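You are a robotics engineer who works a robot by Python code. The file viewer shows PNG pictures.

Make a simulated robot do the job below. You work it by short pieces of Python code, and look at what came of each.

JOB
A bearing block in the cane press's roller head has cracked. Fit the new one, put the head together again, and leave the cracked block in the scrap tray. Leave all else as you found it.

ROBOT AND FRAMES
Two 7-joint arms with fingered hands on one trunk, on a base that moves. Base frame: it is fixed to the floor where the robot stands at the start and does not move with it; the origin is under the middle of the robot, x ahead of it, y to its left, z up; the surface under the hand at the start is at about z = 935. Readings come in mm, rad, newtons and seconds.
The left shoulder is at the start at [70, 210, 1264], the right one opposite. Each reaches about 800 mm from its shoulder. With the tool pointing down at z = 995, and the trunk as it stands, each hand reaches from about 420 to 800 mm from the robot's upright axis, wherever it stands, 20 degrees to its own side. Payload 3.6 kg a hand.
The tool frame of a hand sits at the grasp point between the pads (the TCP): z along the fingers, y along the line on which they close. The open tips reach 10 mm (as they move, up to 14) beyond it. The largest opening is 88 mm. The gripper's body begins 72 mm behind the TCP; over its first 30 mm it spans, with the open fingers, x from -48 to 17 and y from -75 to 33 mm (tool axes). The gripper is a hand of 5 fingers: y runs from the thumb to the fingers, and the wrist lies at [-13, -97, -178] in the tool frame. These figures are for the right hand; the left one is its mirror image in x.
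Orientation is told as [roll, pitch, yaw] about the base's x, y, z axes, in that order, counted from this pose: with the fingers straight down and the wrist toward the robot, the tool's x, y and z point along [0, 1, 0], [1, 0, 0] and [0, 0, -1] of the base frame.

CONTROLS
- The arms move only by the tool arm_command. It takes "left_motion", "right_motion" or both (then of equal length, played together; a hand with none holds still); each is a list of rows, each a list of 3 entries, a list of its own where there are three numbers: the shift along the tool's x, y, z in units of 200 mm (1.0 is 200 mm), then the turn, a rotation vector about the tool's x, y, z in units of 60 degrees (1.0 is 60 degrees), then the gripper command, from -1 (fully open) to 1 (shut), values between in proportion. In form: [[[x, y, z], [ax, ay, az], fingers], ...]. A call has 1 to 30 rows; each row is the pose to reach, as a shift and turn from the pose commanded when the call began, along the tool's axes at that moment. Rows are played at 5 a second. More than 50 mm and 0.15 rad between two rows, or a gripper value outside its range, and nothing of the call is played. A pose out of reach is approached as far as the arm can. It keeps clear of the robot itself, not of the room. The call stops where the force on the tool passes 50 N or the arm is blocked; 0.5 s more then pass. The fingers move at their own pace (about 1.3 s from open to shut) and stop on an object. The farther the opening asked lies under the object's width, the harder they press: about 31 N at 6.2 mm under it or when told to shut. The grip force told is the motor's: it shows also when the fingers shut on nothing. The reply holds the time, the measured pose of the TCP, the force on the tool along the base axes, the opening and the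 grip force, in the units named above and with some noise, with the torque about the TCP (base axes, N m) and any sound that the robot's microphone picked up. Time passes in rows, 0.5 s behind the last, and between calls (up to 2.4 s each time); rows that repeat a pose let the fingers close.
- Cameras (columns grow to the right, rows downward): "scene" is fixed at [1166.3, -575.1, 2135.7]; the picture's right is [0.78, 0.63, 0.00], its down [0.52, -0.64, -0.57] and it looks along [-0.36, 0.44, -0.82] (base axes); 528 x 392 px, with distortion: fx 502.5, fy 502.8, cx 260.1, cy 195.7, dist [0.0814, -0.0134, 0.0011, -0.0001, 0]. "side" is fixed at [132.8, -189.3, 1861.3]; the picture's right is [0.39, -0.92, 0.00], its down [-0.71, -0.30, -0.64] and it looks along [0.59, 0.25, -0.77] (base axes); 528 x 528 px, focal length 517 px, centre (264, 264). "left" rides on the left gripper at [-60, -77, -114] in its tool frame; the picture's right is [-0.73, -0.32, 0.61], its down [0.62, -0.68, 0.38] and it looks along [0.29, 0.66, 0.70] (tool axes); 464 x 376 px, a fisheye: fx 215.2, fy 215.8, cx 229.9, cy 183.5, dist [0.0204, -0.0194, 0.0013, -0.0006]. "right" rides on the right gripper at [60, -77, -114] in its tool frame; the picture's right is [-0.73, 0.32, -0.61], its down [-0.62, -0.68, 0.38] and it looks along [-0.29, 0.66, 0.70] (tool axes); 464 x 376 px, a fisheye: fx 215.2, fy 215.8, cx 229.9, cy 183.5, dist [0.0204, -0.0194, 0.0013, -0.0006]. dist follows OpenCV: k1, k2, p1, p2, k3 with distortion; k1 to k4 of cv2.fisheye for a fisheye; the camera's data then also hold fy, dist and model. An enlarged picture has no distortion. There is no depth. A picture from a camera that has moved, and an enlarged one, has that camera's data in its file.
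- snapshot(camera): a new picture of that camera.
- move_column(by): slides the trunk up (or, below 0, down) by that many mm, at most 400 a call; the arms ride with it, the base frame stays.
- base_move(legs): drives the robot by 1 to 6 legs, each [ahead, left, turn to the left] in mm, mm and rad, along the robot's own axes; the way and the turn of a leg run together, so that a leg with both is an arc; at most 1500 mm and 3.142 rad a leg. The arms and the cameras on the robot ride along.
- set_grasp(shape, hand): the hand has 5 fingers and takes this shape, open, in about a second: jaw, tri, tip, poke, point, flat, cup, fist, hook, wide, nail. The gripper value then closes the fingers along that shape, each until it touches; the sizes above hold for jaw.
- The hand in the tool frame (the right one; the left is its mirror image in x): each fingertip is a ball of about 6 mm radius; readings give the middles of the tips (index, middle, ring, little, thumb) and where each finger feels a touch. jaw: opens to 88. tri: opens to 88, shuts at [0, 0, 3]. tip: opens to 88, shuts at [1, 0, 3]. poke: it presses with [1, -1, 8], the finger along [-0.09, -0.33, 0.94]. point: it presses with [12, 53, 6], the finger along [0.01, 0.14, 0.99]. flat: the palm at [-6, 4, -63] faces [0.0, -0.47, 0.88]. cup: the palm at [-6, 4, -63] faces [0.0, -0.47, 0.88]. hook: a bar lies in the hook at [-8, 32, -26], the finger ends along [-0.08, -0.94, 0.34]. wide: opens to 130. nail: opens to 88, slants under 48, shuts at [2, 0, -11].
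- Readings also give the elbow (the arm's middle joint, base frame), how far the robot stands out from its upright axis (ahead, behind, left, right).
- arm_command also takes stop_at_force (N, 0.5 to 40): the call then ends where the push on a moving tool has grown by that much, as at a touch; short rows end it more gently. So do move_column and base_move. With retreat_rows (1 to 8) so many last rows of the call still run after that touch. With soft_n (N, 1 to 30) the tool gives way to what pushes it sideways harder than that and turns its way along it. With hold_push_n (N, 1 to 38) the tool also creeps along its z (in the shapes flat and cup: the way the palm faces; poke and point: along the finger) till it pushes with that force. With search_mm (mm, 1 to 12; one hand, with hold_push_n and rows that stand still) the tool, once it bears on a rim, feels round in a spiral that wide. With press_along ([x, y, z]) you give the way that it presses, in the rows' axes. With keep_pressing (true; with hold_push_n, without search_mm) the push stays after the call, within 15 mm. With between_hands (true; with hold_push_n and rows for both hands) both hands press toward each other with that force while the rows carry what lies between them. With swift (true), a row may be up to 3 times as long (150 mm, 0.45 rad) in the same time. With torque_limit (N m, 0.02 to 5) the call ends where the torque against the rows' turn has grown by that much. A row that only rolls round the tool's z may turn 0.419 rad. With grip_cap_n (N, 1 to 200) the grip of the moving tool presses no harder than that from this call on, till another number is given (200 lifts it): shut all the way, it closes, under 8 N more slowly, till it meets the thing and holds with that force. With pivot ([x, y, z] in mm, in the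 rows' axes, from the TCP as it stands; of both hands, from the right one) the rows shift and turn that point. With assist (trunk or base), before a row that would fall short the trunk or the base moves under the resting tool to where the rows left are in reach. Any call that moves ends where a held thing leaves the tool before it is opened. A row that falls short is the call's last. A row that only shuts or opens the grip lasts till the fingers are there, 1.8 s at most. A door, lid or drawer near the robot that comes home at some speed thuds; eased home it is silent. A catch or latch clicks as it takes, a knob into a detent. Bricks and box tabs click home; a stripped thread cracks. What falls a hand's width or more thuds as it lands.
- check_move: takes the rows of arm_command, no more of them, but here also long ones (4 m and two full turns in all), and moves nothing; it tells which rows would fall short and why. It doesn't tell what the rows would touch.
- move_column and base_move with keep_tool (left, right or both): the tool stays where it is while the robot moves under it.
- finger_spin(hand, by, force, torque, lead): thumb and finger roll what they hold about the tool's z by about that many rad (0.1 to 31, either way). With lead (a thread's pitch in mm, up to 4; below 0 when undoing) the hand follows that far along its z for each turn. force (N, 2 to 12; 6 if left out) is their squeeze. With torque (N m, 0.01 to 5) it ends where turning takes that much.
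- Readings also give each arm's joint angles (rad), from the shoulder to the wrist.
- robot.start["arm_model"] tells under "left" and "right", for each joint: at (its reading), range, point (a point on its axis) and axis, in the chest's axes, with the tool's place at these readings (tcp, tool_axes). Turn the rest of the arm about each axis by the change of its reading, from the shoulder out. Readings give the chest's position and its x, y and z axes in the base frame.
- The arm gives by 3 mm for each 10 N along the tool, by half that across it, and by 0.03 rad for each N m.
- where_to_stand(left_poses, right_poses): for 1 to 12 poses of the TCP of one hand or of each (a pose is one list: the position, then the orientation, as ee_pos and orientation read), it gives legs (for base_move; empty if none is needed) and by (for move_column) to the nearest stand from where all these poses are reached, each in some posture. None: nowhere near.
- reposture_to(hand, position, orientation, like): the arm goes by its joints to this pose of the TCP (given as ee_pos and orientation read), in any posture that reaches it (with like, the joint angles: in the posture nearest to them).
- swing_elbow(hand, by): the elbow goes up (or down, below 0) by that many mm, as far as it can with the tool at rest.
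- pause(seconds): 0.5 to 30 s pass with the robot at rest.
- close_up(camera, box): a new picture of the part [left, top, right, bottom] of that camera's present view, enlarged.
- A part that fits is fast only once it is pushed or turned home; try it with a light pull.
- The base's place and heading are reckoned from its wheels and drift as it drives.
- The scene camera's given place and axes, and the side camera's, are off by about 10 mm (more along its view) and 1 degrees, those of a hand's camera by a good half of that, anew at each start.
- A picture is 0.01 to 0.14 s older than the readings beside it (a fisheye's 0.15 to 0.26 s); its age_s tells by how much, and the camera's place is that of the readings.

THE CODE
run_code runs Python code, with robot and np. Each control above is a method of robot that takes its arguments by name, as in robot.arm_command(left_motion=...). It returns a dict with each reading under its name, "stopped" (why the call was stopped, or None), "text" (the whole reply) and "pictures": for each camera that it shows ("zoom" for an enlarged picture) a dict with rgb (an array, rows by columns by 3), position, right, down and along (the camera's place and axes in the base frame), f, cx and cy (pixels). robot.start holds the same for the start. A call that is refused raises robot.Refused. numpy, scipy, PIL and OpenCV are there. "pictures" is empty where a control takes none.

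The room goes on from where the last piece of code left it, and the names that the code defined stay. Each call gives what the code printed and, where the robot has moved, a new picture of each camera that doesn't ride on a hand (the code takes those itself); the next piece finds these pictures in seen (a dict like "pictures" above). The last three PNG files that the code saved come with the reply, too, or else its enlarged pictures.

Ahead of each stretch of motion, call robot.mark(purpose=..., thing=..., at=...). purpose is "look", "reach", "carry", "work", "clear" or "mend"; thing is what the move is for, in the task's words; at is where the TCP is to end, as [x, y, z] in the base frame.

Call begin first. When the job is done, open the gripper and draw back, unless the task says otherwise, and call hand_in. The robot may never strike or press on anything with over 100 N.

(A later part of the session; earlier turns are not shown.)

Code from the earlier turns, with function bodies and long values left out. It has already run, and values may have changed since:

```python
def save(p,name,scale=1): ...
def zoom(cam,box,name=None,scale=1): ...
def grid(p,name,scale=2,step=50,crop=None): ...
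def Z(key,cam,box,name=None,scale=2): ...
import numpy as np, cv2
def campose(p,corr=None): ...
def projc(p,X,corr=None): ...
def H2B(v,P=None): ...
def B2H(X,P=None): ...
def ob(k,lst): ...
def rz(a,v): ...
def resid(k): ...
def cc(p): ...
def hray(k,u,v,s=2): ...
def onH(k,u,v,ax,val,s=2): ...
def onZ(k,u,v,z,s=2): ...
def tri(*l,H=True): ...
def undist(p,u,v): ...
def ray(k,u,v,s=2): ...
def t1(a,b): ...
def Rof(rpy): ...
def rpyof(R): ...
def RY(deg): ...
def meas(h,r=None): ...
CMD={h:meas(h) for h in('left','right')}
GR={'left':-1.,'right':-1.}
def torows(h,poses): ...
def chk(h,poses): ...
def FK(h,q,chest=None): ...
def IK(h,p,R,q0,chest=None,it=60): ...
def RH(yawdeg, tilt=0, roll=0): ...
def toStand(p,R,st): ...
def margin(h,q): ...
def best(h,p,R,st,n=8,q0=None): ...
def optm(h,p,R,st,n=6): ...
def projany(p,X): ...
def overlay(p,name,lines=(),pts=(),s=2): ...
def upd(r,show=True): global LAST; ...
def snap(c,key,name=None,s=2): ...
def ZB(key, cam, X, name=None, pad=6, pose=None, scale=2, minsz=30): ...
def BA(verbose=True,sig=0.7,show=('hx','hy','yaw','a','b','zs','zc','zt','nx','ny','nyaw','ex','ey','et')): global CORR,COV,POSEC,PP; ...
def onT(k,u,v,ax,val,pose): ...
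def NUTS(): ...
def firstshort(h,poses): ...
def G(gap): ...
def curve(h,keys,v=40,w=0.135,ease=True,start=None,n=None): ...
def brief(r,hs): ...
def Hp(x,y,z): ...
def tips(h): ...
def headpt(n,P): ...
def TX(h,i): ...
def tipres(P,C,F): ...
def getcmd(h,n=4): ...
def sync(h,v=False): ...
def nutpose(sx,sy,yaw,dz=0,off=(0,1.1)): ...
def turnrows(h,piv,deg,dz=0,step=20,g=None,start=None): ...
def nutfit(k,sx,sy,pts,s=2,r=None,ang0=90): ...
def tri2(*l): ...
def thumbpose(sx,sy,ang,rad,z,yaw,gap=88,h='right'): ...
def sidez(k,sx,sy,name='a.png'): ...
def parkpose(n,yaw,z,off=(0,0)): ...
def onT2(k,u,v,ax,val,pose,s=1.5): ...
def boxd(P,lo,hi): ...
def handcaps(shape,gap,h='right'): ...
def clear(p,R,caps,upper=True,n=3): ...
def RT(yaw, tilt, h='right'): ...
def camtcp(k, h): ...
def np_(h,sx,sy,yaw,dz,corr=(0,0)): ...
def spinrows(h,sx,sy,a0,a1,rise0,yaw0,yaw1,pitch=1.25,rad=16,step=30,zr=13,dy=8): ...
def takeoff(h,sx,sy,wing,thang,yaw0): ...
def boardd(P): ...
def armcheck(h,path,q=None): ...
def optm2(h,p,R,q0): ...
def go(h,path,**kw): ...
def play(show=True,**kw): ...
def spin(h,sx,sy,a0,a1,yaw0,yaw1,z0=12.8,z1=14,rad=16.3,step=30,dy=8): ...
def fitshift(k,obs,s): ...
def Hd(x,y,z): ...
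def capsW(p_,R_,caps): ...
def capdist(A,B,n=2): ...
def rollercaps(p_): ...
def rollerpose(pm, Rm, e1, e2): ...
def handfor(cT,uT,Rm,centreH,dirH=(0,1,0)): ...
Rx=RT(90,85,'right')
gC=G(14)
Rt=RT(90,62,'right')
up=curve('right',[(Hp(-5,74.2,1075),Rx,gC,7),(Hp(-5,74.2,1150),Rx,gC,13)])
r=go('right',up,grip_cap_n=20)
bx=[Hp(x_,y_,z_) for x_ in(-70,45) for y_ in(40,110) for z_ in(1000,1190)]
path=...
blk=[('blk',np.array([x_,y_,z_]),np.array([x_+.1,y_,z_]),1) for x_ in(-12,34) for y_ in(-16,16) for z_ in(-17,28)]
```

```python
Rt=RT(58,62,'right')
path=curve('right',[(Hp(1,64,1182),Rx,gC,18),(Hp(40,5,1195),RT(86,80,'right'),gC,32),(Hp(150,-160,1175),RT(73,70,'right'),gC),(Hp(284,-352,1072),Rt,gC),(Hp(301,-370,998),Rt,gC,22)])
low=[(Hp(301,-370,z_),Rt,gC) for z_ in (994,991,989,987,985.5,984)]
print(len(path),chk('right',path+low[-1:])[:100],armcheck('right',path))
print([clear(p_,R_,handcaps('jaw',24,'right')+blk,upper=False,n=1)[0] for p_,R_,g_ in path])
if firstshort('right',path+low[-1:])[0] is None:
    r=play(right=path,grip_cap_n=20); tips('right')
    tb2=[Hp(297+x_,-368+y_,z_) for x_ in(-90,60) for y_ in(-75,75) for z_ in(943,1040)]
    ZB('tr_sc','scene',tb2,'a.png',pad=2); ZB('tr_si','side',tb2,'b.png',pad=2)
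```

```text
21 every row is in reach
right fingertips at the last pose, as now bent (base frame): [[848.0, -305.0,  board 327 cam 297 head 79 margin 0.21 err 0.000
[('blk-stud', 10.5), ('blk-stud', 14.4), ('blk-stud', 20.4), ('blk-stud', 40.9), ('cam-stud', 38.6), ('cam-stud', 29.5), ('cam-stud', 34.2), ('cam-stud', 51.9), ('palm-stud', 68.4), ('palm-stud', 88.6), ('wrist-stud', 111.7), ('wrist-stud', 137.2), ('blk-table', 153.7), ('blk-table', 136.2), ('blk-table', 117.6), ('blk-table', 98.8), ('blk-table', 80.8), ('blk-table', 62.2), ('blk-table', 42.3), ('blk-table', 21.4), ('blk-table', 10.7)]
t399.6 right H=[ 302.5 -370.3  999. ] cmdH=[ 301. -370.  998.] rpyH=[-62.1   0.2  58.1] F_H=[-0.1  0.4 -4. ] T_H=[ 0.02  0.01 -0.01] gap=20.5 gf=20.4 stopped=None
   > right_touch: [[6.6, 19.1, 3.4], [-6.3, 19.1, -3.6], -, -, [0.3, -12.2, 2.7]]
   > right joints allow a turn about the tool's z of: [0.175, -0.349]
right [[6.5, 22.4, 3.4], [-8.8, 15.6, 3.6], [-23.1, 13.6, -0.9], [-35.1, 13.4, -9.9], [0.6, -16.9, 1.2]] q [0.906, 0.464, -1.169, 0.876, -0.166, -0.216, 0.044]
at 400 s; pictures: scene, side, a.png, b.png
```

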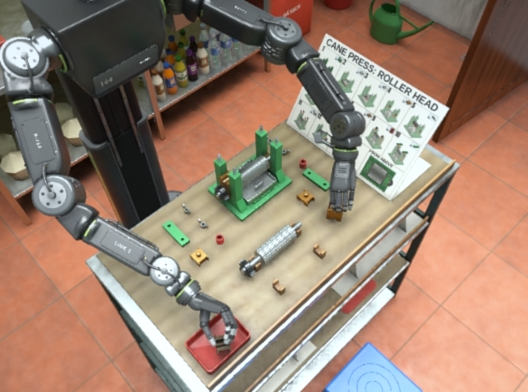

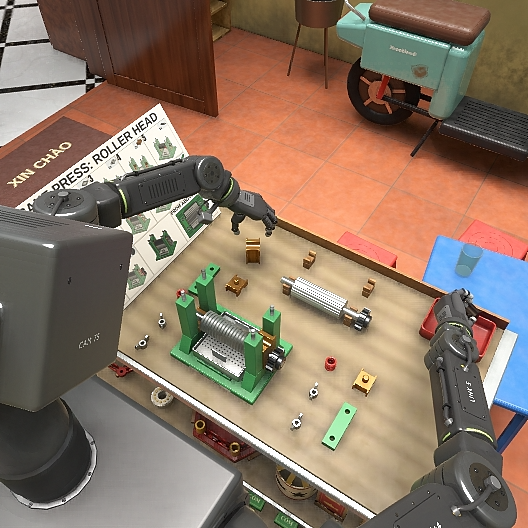

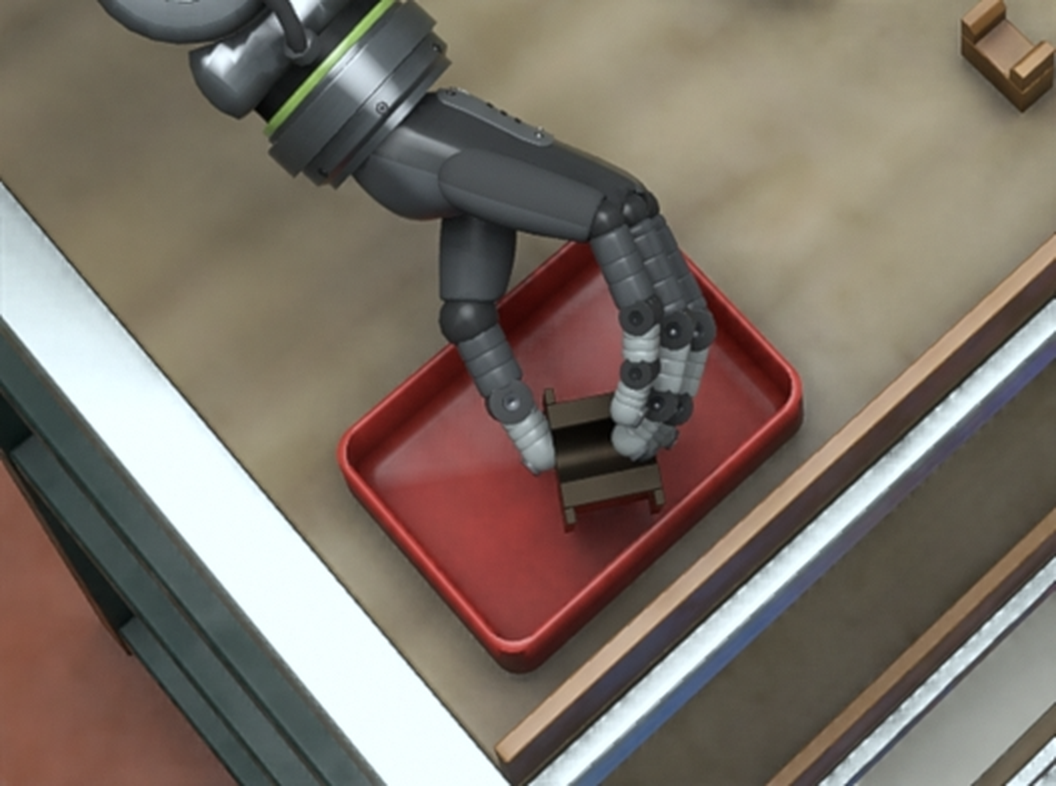

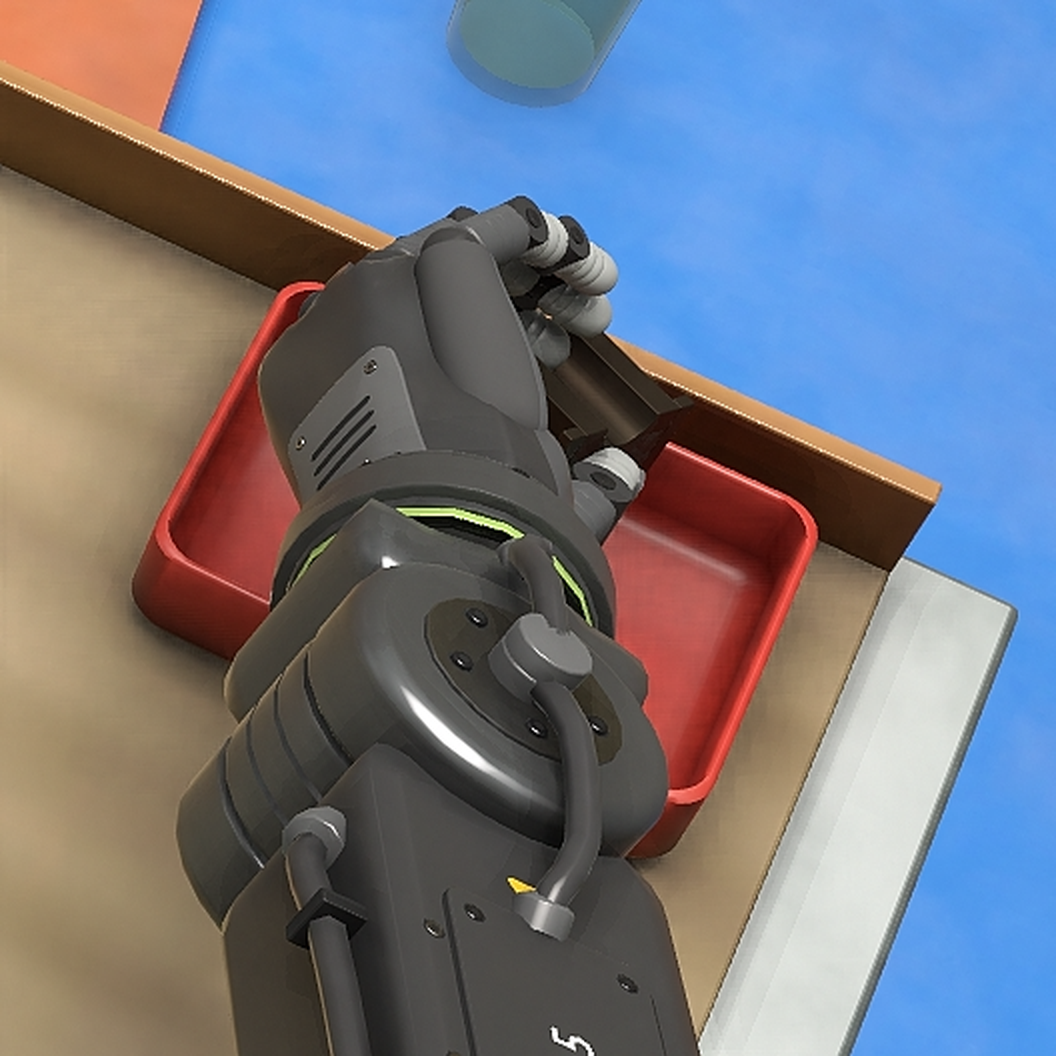

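```python
sync('right',True); p0=B2H(CMD['right'][0])
low=[(Hp(300,-370,z_),Rt,gC) for z_ in (994,991,989,987,985.5,984)]
r=play(right=low,grip_cap_n=20,stop_at_force=3.5)
sync('right',True)
robot.mark(purpose='clear',thing='cracked block',at=list(map(float,Hp(285,-360,1060))))
r=play(right=[(CMD['right'][0],CMD['right'][1],G(60))]*2,grip_cap_n=200)
ZB('tr_sc','scene',tb2,'a.png',pad=2); snap('right','r1','c.png')
```

```text
sync right cmd-est [ 302.1 -369.9  999.9] mine [ 301. -370.  998.] meas [ 302.5 -370.3  999. ]
t401.4 right H=[ 301.1 -371.5  988.6] cmdH=[ 299.9 -370.1  989. ] rpyH=[-62.1  -0.3  58.1] F_H=[ 0.3  0.4 -1.8] T_H=[-0.01  0.01  0.01] gap=20.5 gf=20.4 stopped=stopped in row 6 (right hand): the force on the tool changed by as much as was asked; the commanded pose now lies on the row's line, as far along as the tool got
   > right_touch: [[4.6, 18.8, 4.1], [-5.8, 17.6, -1.2], -, -, [0.0, -11.8, 1.9]]
   > right joints allow a turn about the tool's z of: [0.0, 0.0]
   > stopped in row 6 (right hand): the force on the tool changed by as much as was asked; the commanded pose now lies on the row's line, as far along as the tool got
sync right cmd-est [ 299.9 -370.1  989. ] mine [ 299.9 -370.1  989. ] meas [ 301.1 -371.5  988.6]
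t403.6 right H=[ 301.9 -369.7  987.3] cmdH=[ 299.9 -370.1  989. ] rpyH=[-62.1  -0.3  58.1] F_H=[-0.4 -0.6  0.1] T_H=[ 0.01 -0.06  0.02] gap=58.8 gf=0.1 stopped=None
   > left_mean force: [0.12, -0.11, -0.01]
   > right_mean force: [-0.44, 0.19, -0.31]
   > right joints allow a turn about the tool's z of: [0.0, -0.175]
at 404 s; pictures: scene, side, a.png, c.png
```

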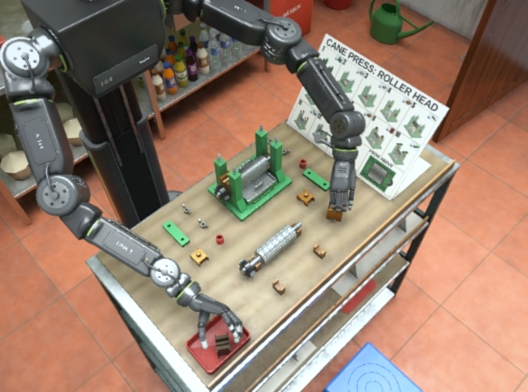

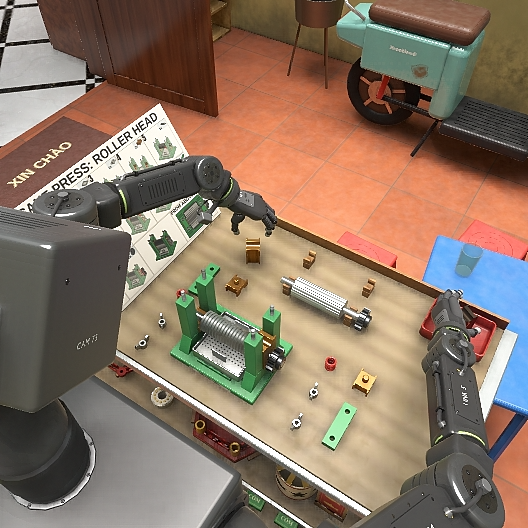

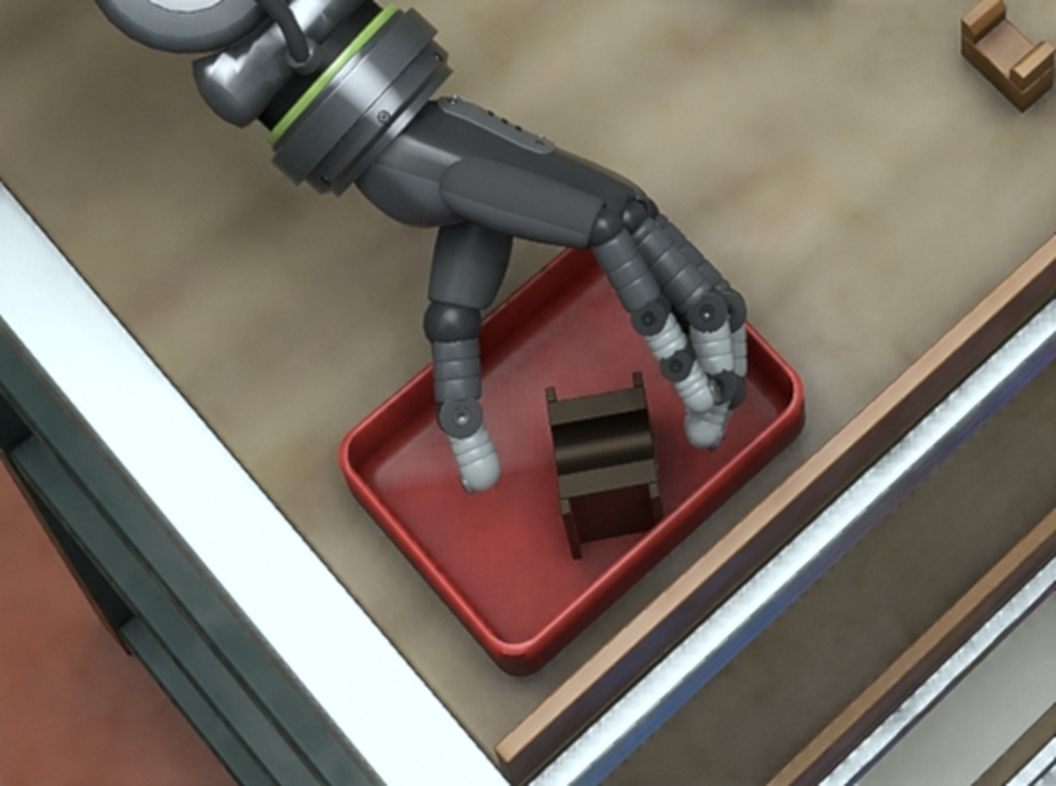

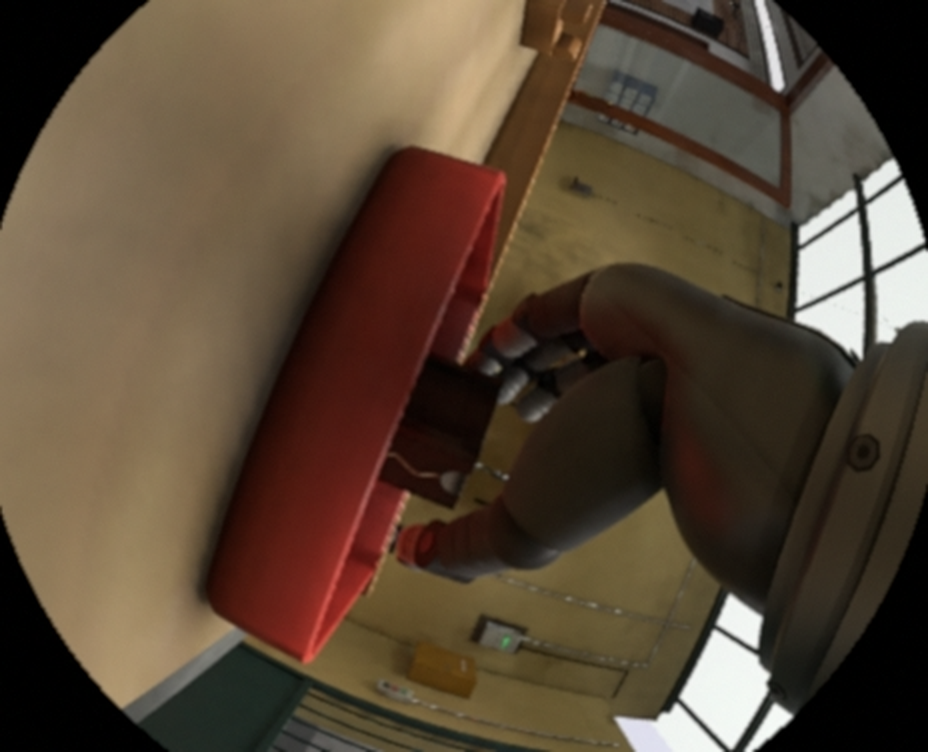

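```python
for shp,gp in (('tri',28),('tip',28),('jaw',22)):
    cp=handcaps(shp,gp,'left')
    for tl in (5,8,15,22,27,33,40):
        row=[]
        for x_ in (-6,-3,0,3):
            z_=1125
            while z_>1040 and clear(Hp(x_,75,z_-1),RT(-90,tl,'left'),[c_ for c_ in cp if not(shp=='jaw' and c_[0] in('ring','little') and c_[1][2]>-15)],upper=False,n=1)[0][1]>0.5: z_-=1
            row.append((x_,z_,clear(Hp(x_,75,z_-1),RT(-90,tl,'left'),cp,upper=False,n=1)[0][0]))
        print(shp,tl,row)
# new block: top corners seen in both fixed cameras
cs=[tri2(('nb_sc',421,200,2),('nb_si',374,534,2)),tri2(('nb_sc',386,371,2),('nb_si',678,536,2)),tri2(('nb_sc',670,425,2),('nb_si',684,239,2)),tri2(('nb_sc',703,254,2),('nb_si',385,238,2))]
for c_ in cs: print(c_)
C_=np.array([c_[0] for c_ in cs]); print(C_.mean(0), np.degrees(np.arctan2(*((C_[3]-C_[0]+C_[2]-C_[1])[[1,0]]))), np.degrees(np.arctan2(*((C_[1]-C_[0]+C_[2]-C_[3])[[1,0]]))), np.linalg.norm(C_[3]-C_[0]),np.linalg.norm(C_[1]-C_[0]))
```

```text
tri 5 [(-6, 1099, 'little-stud'), (-3, 1100, 'little-stud'), (0, 1100, 'little-stud'), (3, 1104, 'ring-stud')]
tri 8 [(-6, 1096, 'little-stud'), (-3, 1097, 'little-stud'), (0, 1098, 'little-stud'), (3, 1101, 'ring-stud')]
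tri 15 [(-6, 1070, 'little-post'), (-3, 1091, 'little-stud'), (0, 1093, 'little-stud'), (3, 1095, 'little-stud')]
tri 22 [(-6, 1070, 'palm-stud'), (-3, 1070, 'palm-stud'), (0, 1077, 'ring-post'), (3, 1089, 'little-stud')]
tri 27 [(-6, 1069, 'palm-stud'), (-3, 1071, 'palm-stud'), (0, 1072, 'palm-stud'), (3, 1076, 'ring-post')]
tri 33 [(-6, 1069, 'palm-stud'), (-3, 1070, 'palm-stud'), (0, 1072, 'palm-stud'), (3, 1075, 'palm-stud')]
tri 40 [(-6, 1078, 'ring-stud'), (-3, 1068, 'palm-stud'), (0, 1072, 'palm-stud'), (3, 1074, 'palm-stud')]
tip 5 [(-6, 1099, 'little-stud'), (-3, 1100, 'little-stud'), (0, 1100, 'little-stud'), (3, 1104, 'ring-stud')]
tip 8 [(-6, 1096, 'little-stud'), (-3, 1097, 'little-stud'), (0, 1098, 'little-stud'), (3, 1101, 'ring-stud')]
tip 15 [(-6, 1070, 'little-post'), (-3, 1091, 'little-stud'), (0, 1093, 'little-stud'), (3, 1095, 'little-stud')]
tip 22 [(-6, 1074, 'mid-post'), (-3, 1070, 'palm-stud'), (0, 1077, 'ring-post'), (3, 1089, 'little-stud')]
tip 27 [(-6, 1080, 'mid-post'), (-3, 1074, 'mid-post'), (0, 1072, 'palm-stud'), (3, 1076, 'ring-post')]
tip 33 [(-6, 1085, 'mid-post'), (-3, 1080, 'mid-post'), (0, 1075, 'mid-post'), (3, 1075, 'palm-stud')]
tip 40 [(-6, 1102, 'mid-stud'), (-3, 1097, 'mid-stud'), (0, 1082, 'mid-post'), (3, 1078, 'mid-post')]
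jaw 5 [(-6, 1069, 'ring-post'), (-3, 1069, 'ring-post'), (0, 1067, 'ring-post'), (3, 1062, 'ring-post')]
jaw 8 [(-6, 1066, 'ring-post'), (-3, 1067, 'ring-post'), (0, 1068, 'ring-post'), (3, 1066, 'ring-post')]
jaw 15 [(-6, 1069, 'ring-post'), (-3, 1070, 'ring-post'), (0, 1069, 'ring-post'), (3, 1068, 'ring-post')]
jaw 22 [(-6, 1070, 'ring-post'), (-3, 1070, 'ring-post'), (0, 1072, 'ring-post'), (3, 1073, 'ring-post')]
jaw 27 [(-6, 1069, 'little-post'), (-3, 1071, 'ring-post'), (0, 1072, 'ring-post'), (3, 1074, 'ring-post')]
jaw 33 [(-6, 1069, 'little-post'), (-3, 1070, 'ring-post'), (0, 1072, 'ring-post'), (3, 1075, 'ring-post')]
jaw 40 [(-6, 1067, 'little-post'), (-3, 1068, 'little-post'), (0, 1072, 'ring-post'), (3, 1074, 'ring-post')]
(array([210.34, 106.88, 989.09]), [0.31, 0.31])
(array([227.27,  80.8 , 988.77]), [0.21, 0.21])
(array([262.16, 103.06, 989.27]), [0.04, 0.04])
(array([245.36, 129.42, 989.1 ]), [0.11, 0.11])
[236.28 105.04 989.06] 32.64119730327425 -57.25346999582547 41.652467598646226 31.09751127638549
at 404 s; pictures: none, as the robot has not moved
```

```python
nby=32.7; fw=np.array([np.cos(np.radians(nby)),np.sin(np.radians(nby))]); cN=np.array([236.3,105.0])
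pN=Hp(*(cN-1.5*fw),980); RN=RT(nby-90,25,'left')
robot.mark(purpose='reach',thing='new bearing block',at=list(map(float,pN)))
r=robot.set_grasp(shape='tri',hand='left'); upd(r,False); GR['left']=-1
sync('left',True); sync('right')
pl=curve('left',[(pN+[0,0,32],RT(nby-90,20,'left'),G(60),12),(pN,RN,G(52),10)])
pr=curve('right',[(Hp(292,-366,1035),Rt,G(64),22),(Hp(255,-290,1085),RT(32,32,'right'),G(68)),(Hp(205,-175,1070),RH(4),G(70))])
print(len(pl),len(pr),firstshort('left',pl),firstshort('right',pr),armcheck('left',pl),clear(pN,RN,handcaps('tri',52,'left'),upper=False))
r=play(left=pl,right=pr,grip_cap_n=200); sync('left',True); tips('left')
nbx2=[Hp(236+x_,105+y_,z_) for x_ in(-40,40) for y_ in(-40,40) for z_ in(943,1010)]
ZB('nb_sc','scene',nbx2,'a.png',pad=2); ZB('nb_si','side',nbx2,'b.png',pad=2); ZB('nb_l','left',nbx2,'c.png',pad=2)
```

```text
sync left cmd-est [ 236.8  104.8 1031. ] mine [ 236.  105. 1030.] meas [ 237.6  104.5 1030.9]
7 17 (None, 'ok') (None, 'ok') board 132 cam 161 head 45 margin 0.67 err 0.001 [('index-table', 24.4), ('thumb-table', 27.8), ('mid-table', 30.9)]
t409.1 left H=[235.3 103.3 979.5] cmdH=[235.  104.2 980. ] rpyH=[ 24.9  -0.1 -57. ] F_H=[ 0.1 -0.2  0.5] T_H=[-0.02 -0.    0.  ] gap=52.2 gf=0.2 stopped=None
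t409.1 right H=[ 204.4 -174.2 1072. ] cmdH=[ 205. -175. 1070.] rpyH=[-0.1  0.   4. ] F_H=[-0.1 -0.6  1.1] T_H=[-0.02  0.01  0.  ] gap=68.1 gf=0.2 stopped=None
   > left joints allow a turn about the tool's z of: [0.698, 0.0]
   > right joints allow a turn about the tool's z of: [1.222, -1.396]
sync left cmd-est [235.2 104.5 979.5] mine [235.  104.2 980. ] meas [235.3 103.3 979.5]
left [[-6.6, 31.8, 4.1], [7.3, 32.3, 1.8], [20.5, -6.3, -45.8], [30.8, -6.2, -51.2], [0.0, -32.1, 2.9]] q [1.185, 0.613, -1.63, 1.019, 1.508, -0.407, -0.749]
at 409 s; pictures: scene, side, a.png, b.png, c.png
```

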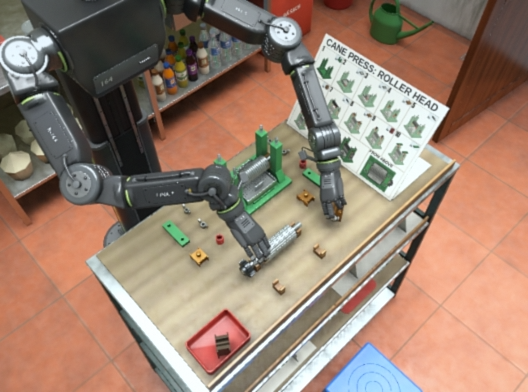

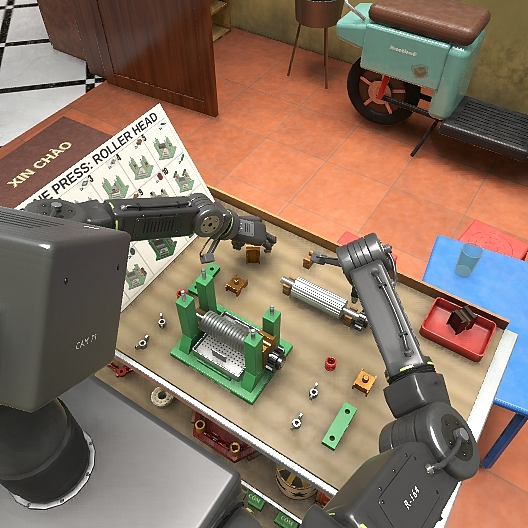

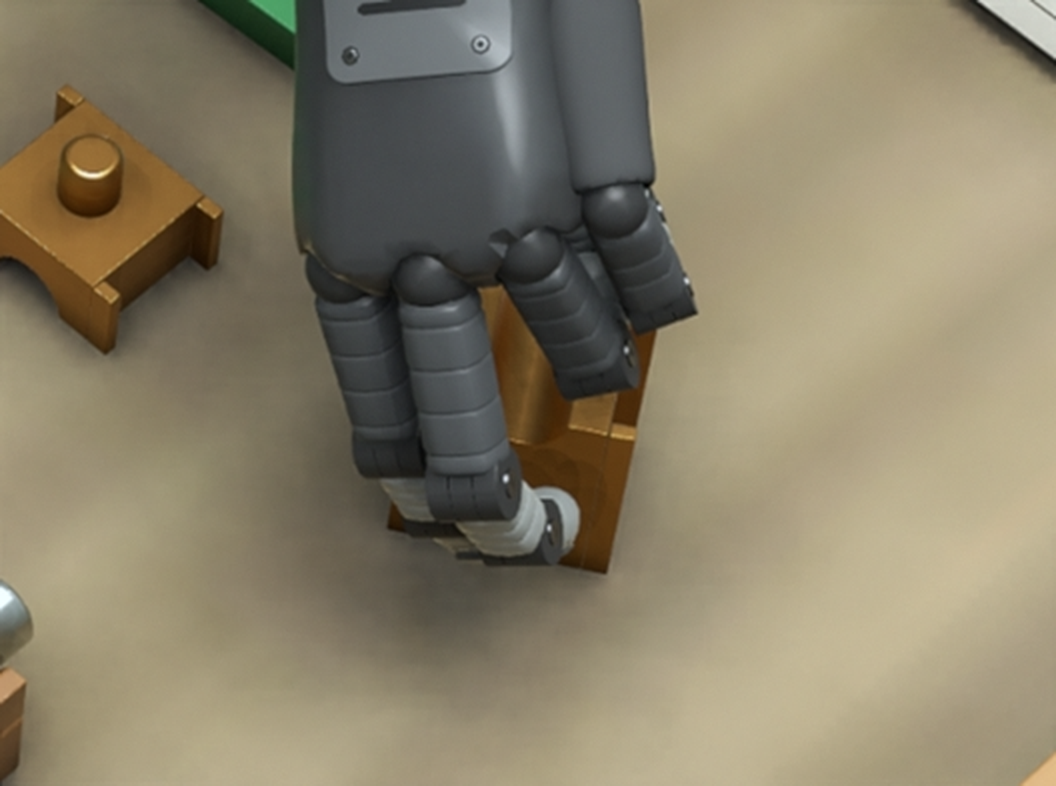

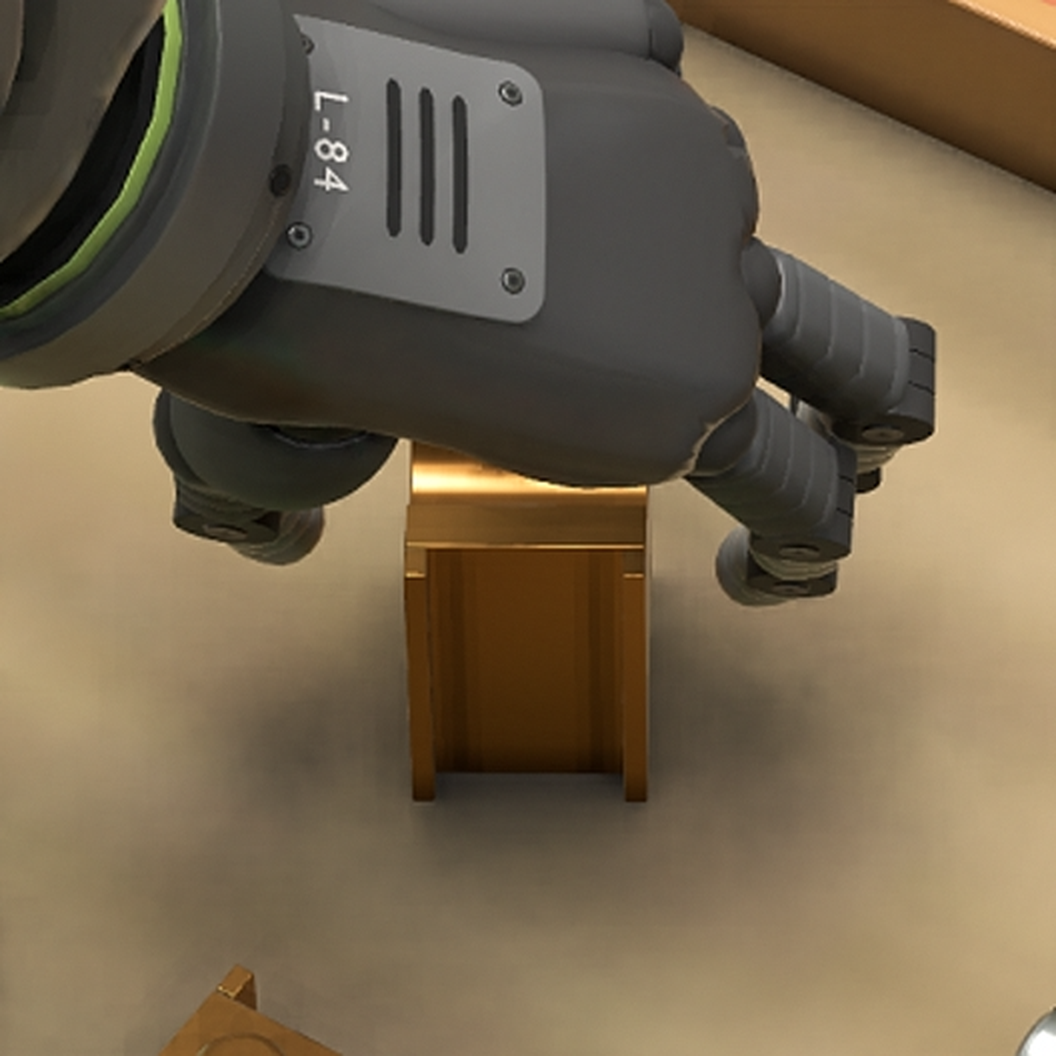

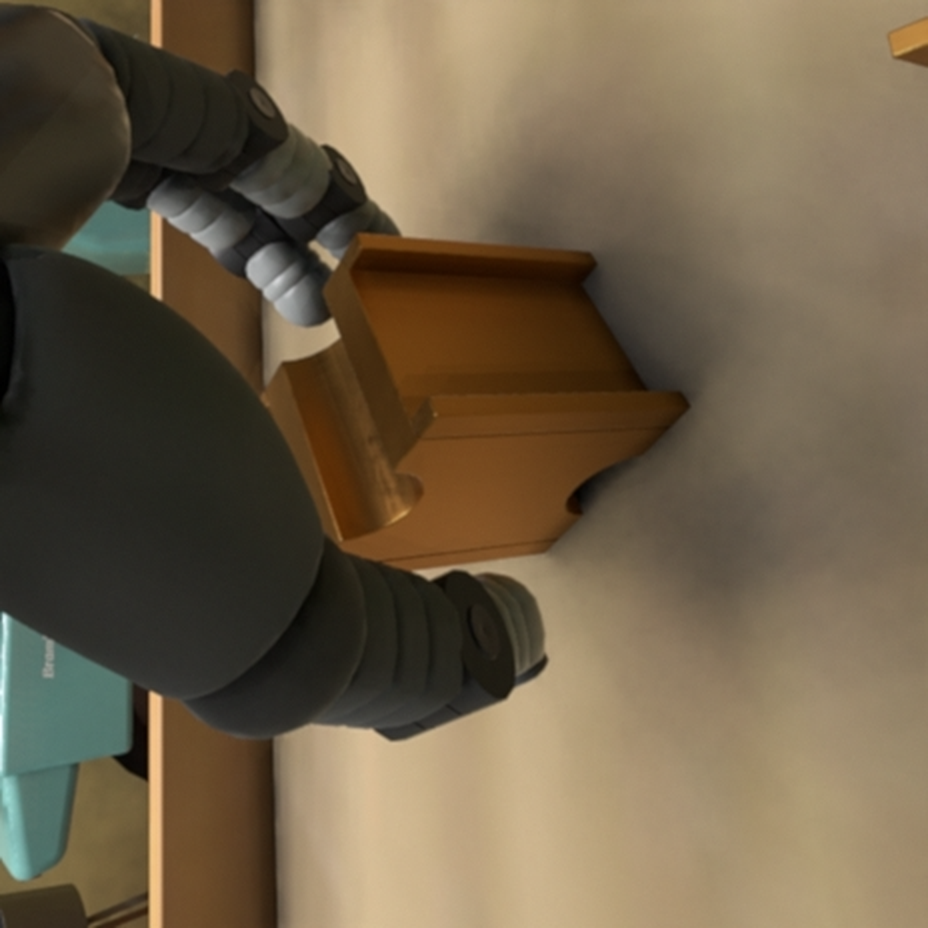

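```python
pm,Rm=CMD['left']; pm=pN.copy()
r=play(left=[(pN,RN,1.0)]*2,grip_cap_n=18); tips('left')
if r['left_gripper_force']>10:
    robot.mark(purpose='carry',thing='new bearing block',at=list(map(float,Hp(-1.5,75,1073))))
    r=play(left=[(pN+[0,0,dz],RN,1.0) for dz in (3,9,18,25)],grip_cap_n=18); tips('left')
nbx2=[Hp(236+x_,105+y_,z_) for x_ in(-40,40) for y_ in(-40,40) for z_ in(960,1030)]
ZB('nb_sc','scene',nbx2,'a.png',pad=2); ZB('nb_si','side',nbx2,'b.png',pad=2); ZB('nb_l','left',nbx2,'c.png',pad=2)
```

```text
t411.1 left H=[234.8 104.1 979.5] cmdH=[235.  104.2 980. ] rpyH=[ 25.2   0.3 -57.7] F_H=[ 0.4 -1.   1.1] T_H=[-0.05  0.01  0.  ] gap=22.6 gf=18.0 stopped=None
   > left_touch: [[-7.0, 13.9, 4.7], [7.6, 15.0, 3.1], -, -, [0.4, -15.8, 3.3]]
   > left joints allow a turn about the tool's z of: [0.698, 0.0]
left [[-7.4, 18.8, 3.6], [7.8, 19.1, 2.9], [21.5, -6.4, -51.2], [30.3, -7.3, -55.9], [0.4, -19.7, 3.2]] q [1.183, 0.618, -1.628, 1.026, 1.508, -0.403, -0.761]
t413.3 left H=[ 234.4  103.2 1004.8] cmdH=[ 235.   104.2 1005. ] rpyH=[ 25.2   0.3 -57.7] F_H=[-0.  -1.2 -4.3] T_H=[ 0.02 -0.04 -0.02] gap=21.7 gf=17.9 stopped=None
   > left_touch: [[-7.3, 14.8, 4.5], [6.0, 14.5, 2.9], -, -, [-1.4, -16.9, 2.3]]
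   > left joints allow a turn about the tool's z of: [0.698, 0.0]
left [[-7.8, 17.7, 4.8], [6.3, 19.0, 3.2], [20.4, -4.2, -55.3], [31.8, -4.6, -58.5], [-1.6, -20.0, 2.5]] q [1.251, 0.658, -1.672, 1.112, 1.463, -0.429, -0.66]
at 413 s; pictures: scene, side, a.png, b.png, c.png
```

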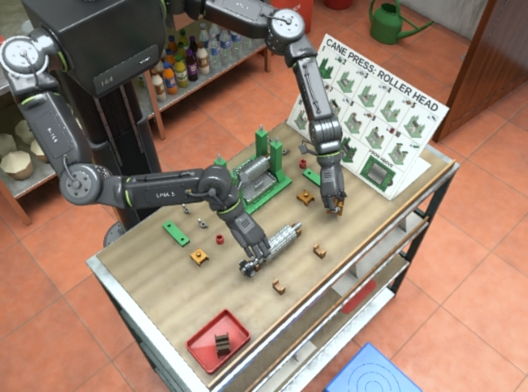

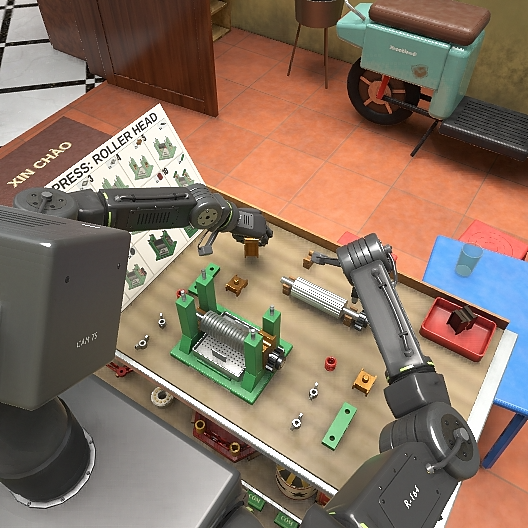

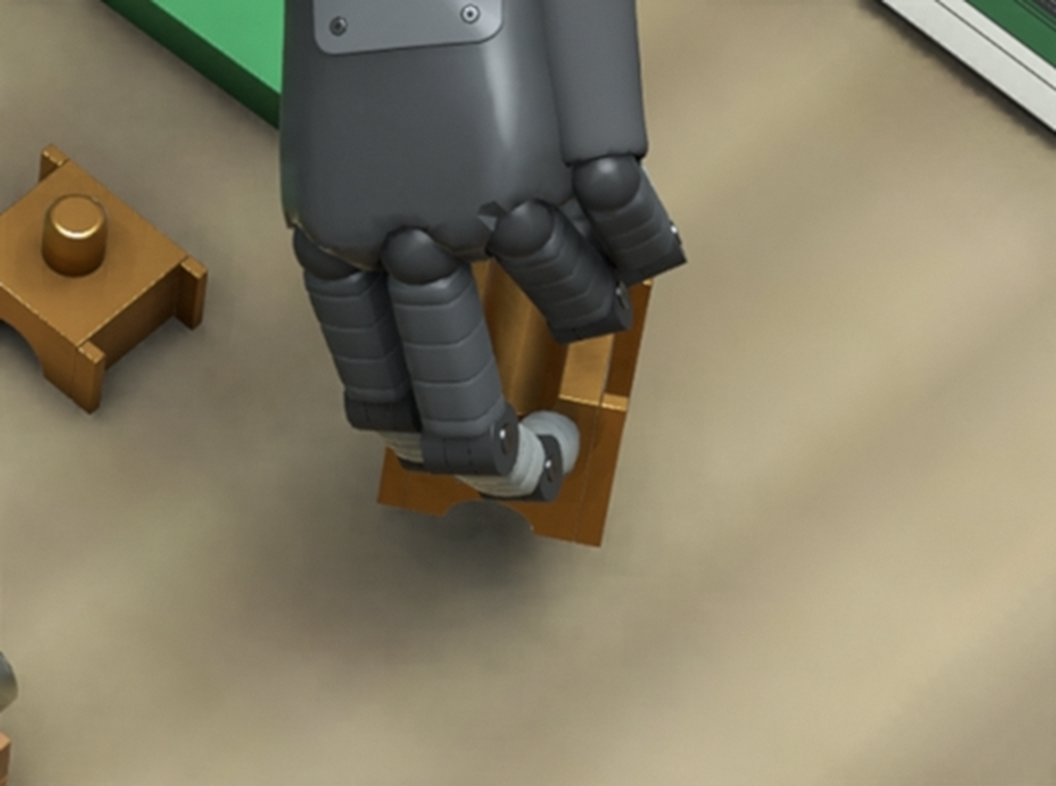

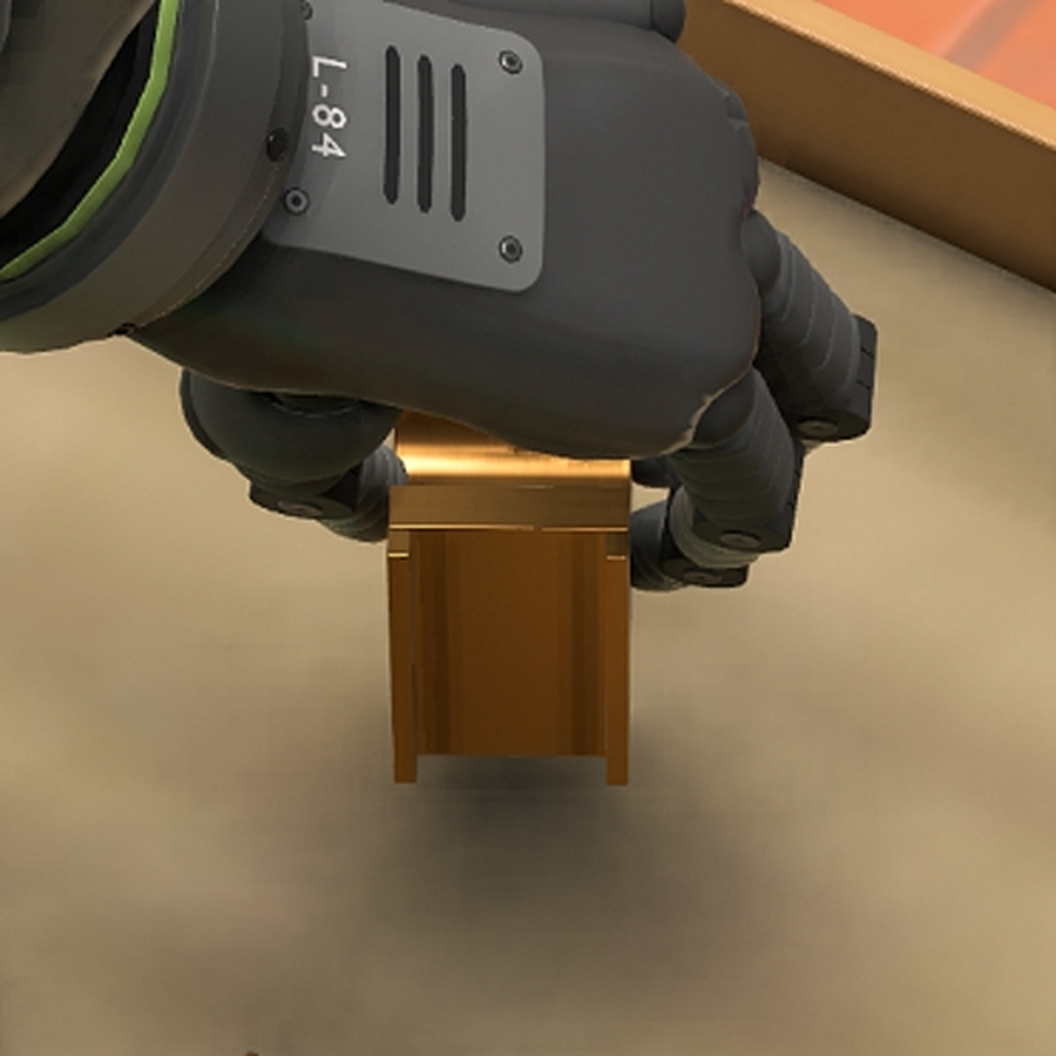

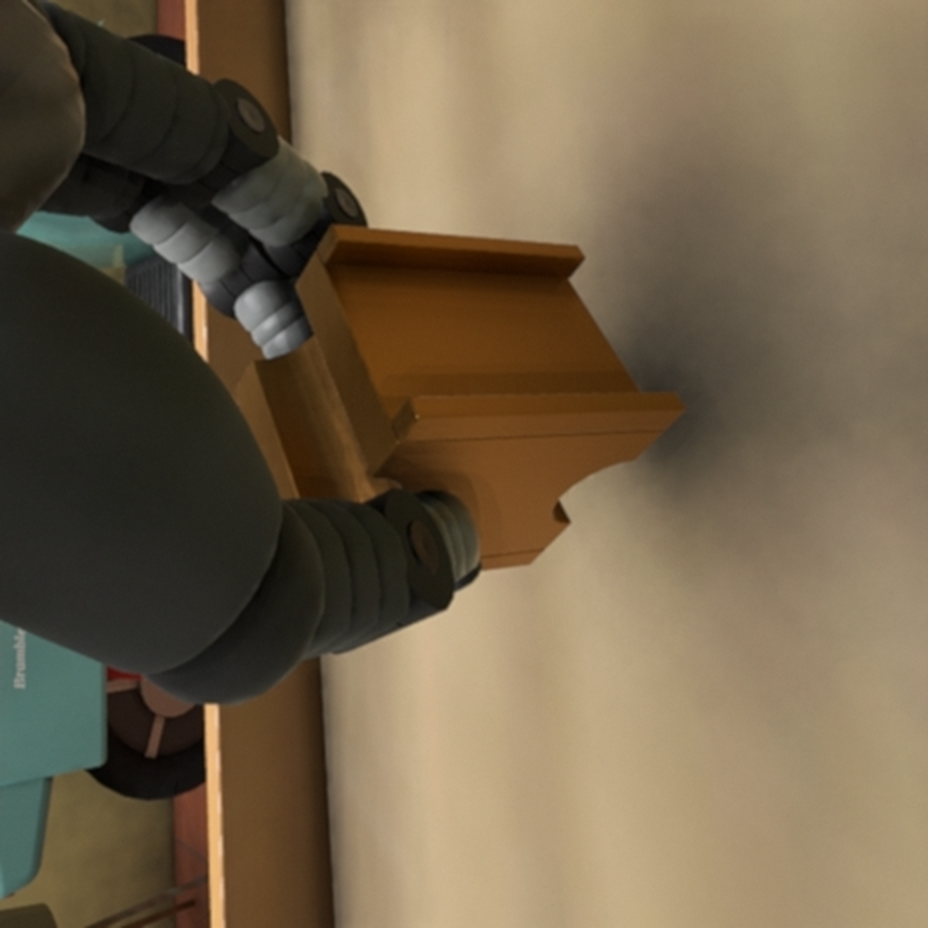

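```python
sync('left',True); RS=RT(-90,25,'left')
def blockpts(R_,top=9.5,h=46,xo=1.0):
    Rs_=RT(-90,25,'left'); P_=[Rs_.T@Hd(xo+x_,y_,z_) for x_ in(-21,21) for y_ in(-16,0,16) for z_ in(top-h,top)]
    return [('blk',P_[i],P_[j],0.5) for i in range(12) for j in range(i+1,12) if abs(i-j) in(1,2,6)]
path=curve('left',[(Hp(205,108,1085),RT(-64,25,'left'),1.0,26),(Hp(110,104,1168),RT(-80,25,'left'),1.0,30),(Hp(20,82,1180),RT(-89,25,'left'),1.0,26),(Hp(0,75.5,1166),RS,1.0,13),(Hp(-1,75,1145),RS,1.0,10)])
print(len(path),firstshort('left',path),armcheck('left',path))
print([clear(p_,R_,handcaps('tri',28,'left')+blockpts(R_),upper=False,n=1)[0] for p_,R_,g_ in path])
r=go('left',path,grip_cap_n=18); tips('left'); sync('left',True)
sb=[Hp(x_,y_,z_) for x_ in(-36,36) for y_ in(55,95) for z_ in(1095,1160)]
ZB('i_sc','scene',sb,'a.png',pad=1); ZB('i_si','side',sb,'b.png',pad=1); ZB('i_l','left',sb,'c.png',pad=1)
```

```text
sync left cmd-est [ 235.1  103.8 1005.4] mine [ 235.   104.2 1005. ] meas [ 234.4  103.2 1004.8]
17 (None, 'ok') board 118 cam 178 head 65 margin 0.30 err 0.001
[('cam-post', 35.8), ('cam-post', 40.9), ('cam-stud', 51.4), ('cam-stud', 59.0), ('cam-stud', 69.7), ('cam-stud', 86.7), ('blk-post', 83.6), ('blk-post', 64.3), ('blk-stud', 45.6), ('blk-stud', 21.0), ('blk-stud', 13.5), ('blk-stud', 14.9), ('blk-stud', 11.7), ('blk-stud', 6.0), ('blk-stud', 4.1), ('blk-stud', 4.5), ('blk-stud', 4.5)]
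t417.3 left H=[  -2.    74.2 1145. ] cmdH=[  -1.   75. 1145.] rpyH=[ 24.9  -0.4 -90. ] F_H=[ 0.1  0.7 -4.6] T_H=[-0.02 -0.01  0.01] gap=21.5 gf=17.9 stopped=None
   > left_touch: [[-6.6, 15.7, 3.3], [8.1, 14.9, 4.3], -, -, [0.7, -17.5, 3.2]]
   > left joints allow a turn about the tool's z of: [3.316, -1.222]
left [[-7.2, 17.9, 4.3], [7.8, 17.7, 3.1], [22.0, -3.7, -54.8], [31.8, -4.6, -58.5], [0.1, -20.6, 1.9]] q [1.422, 1.328, -1.609, 2.21, 1.616, -0.693, -0.918]
sync left cmd-est [  -1.4   75.  1144.1] mine [  -1.   75. 1145.] meas [  -2.    74.2 1145. ]
at 417 s; pictures: scene, side, a.png, b.png, c.png
```

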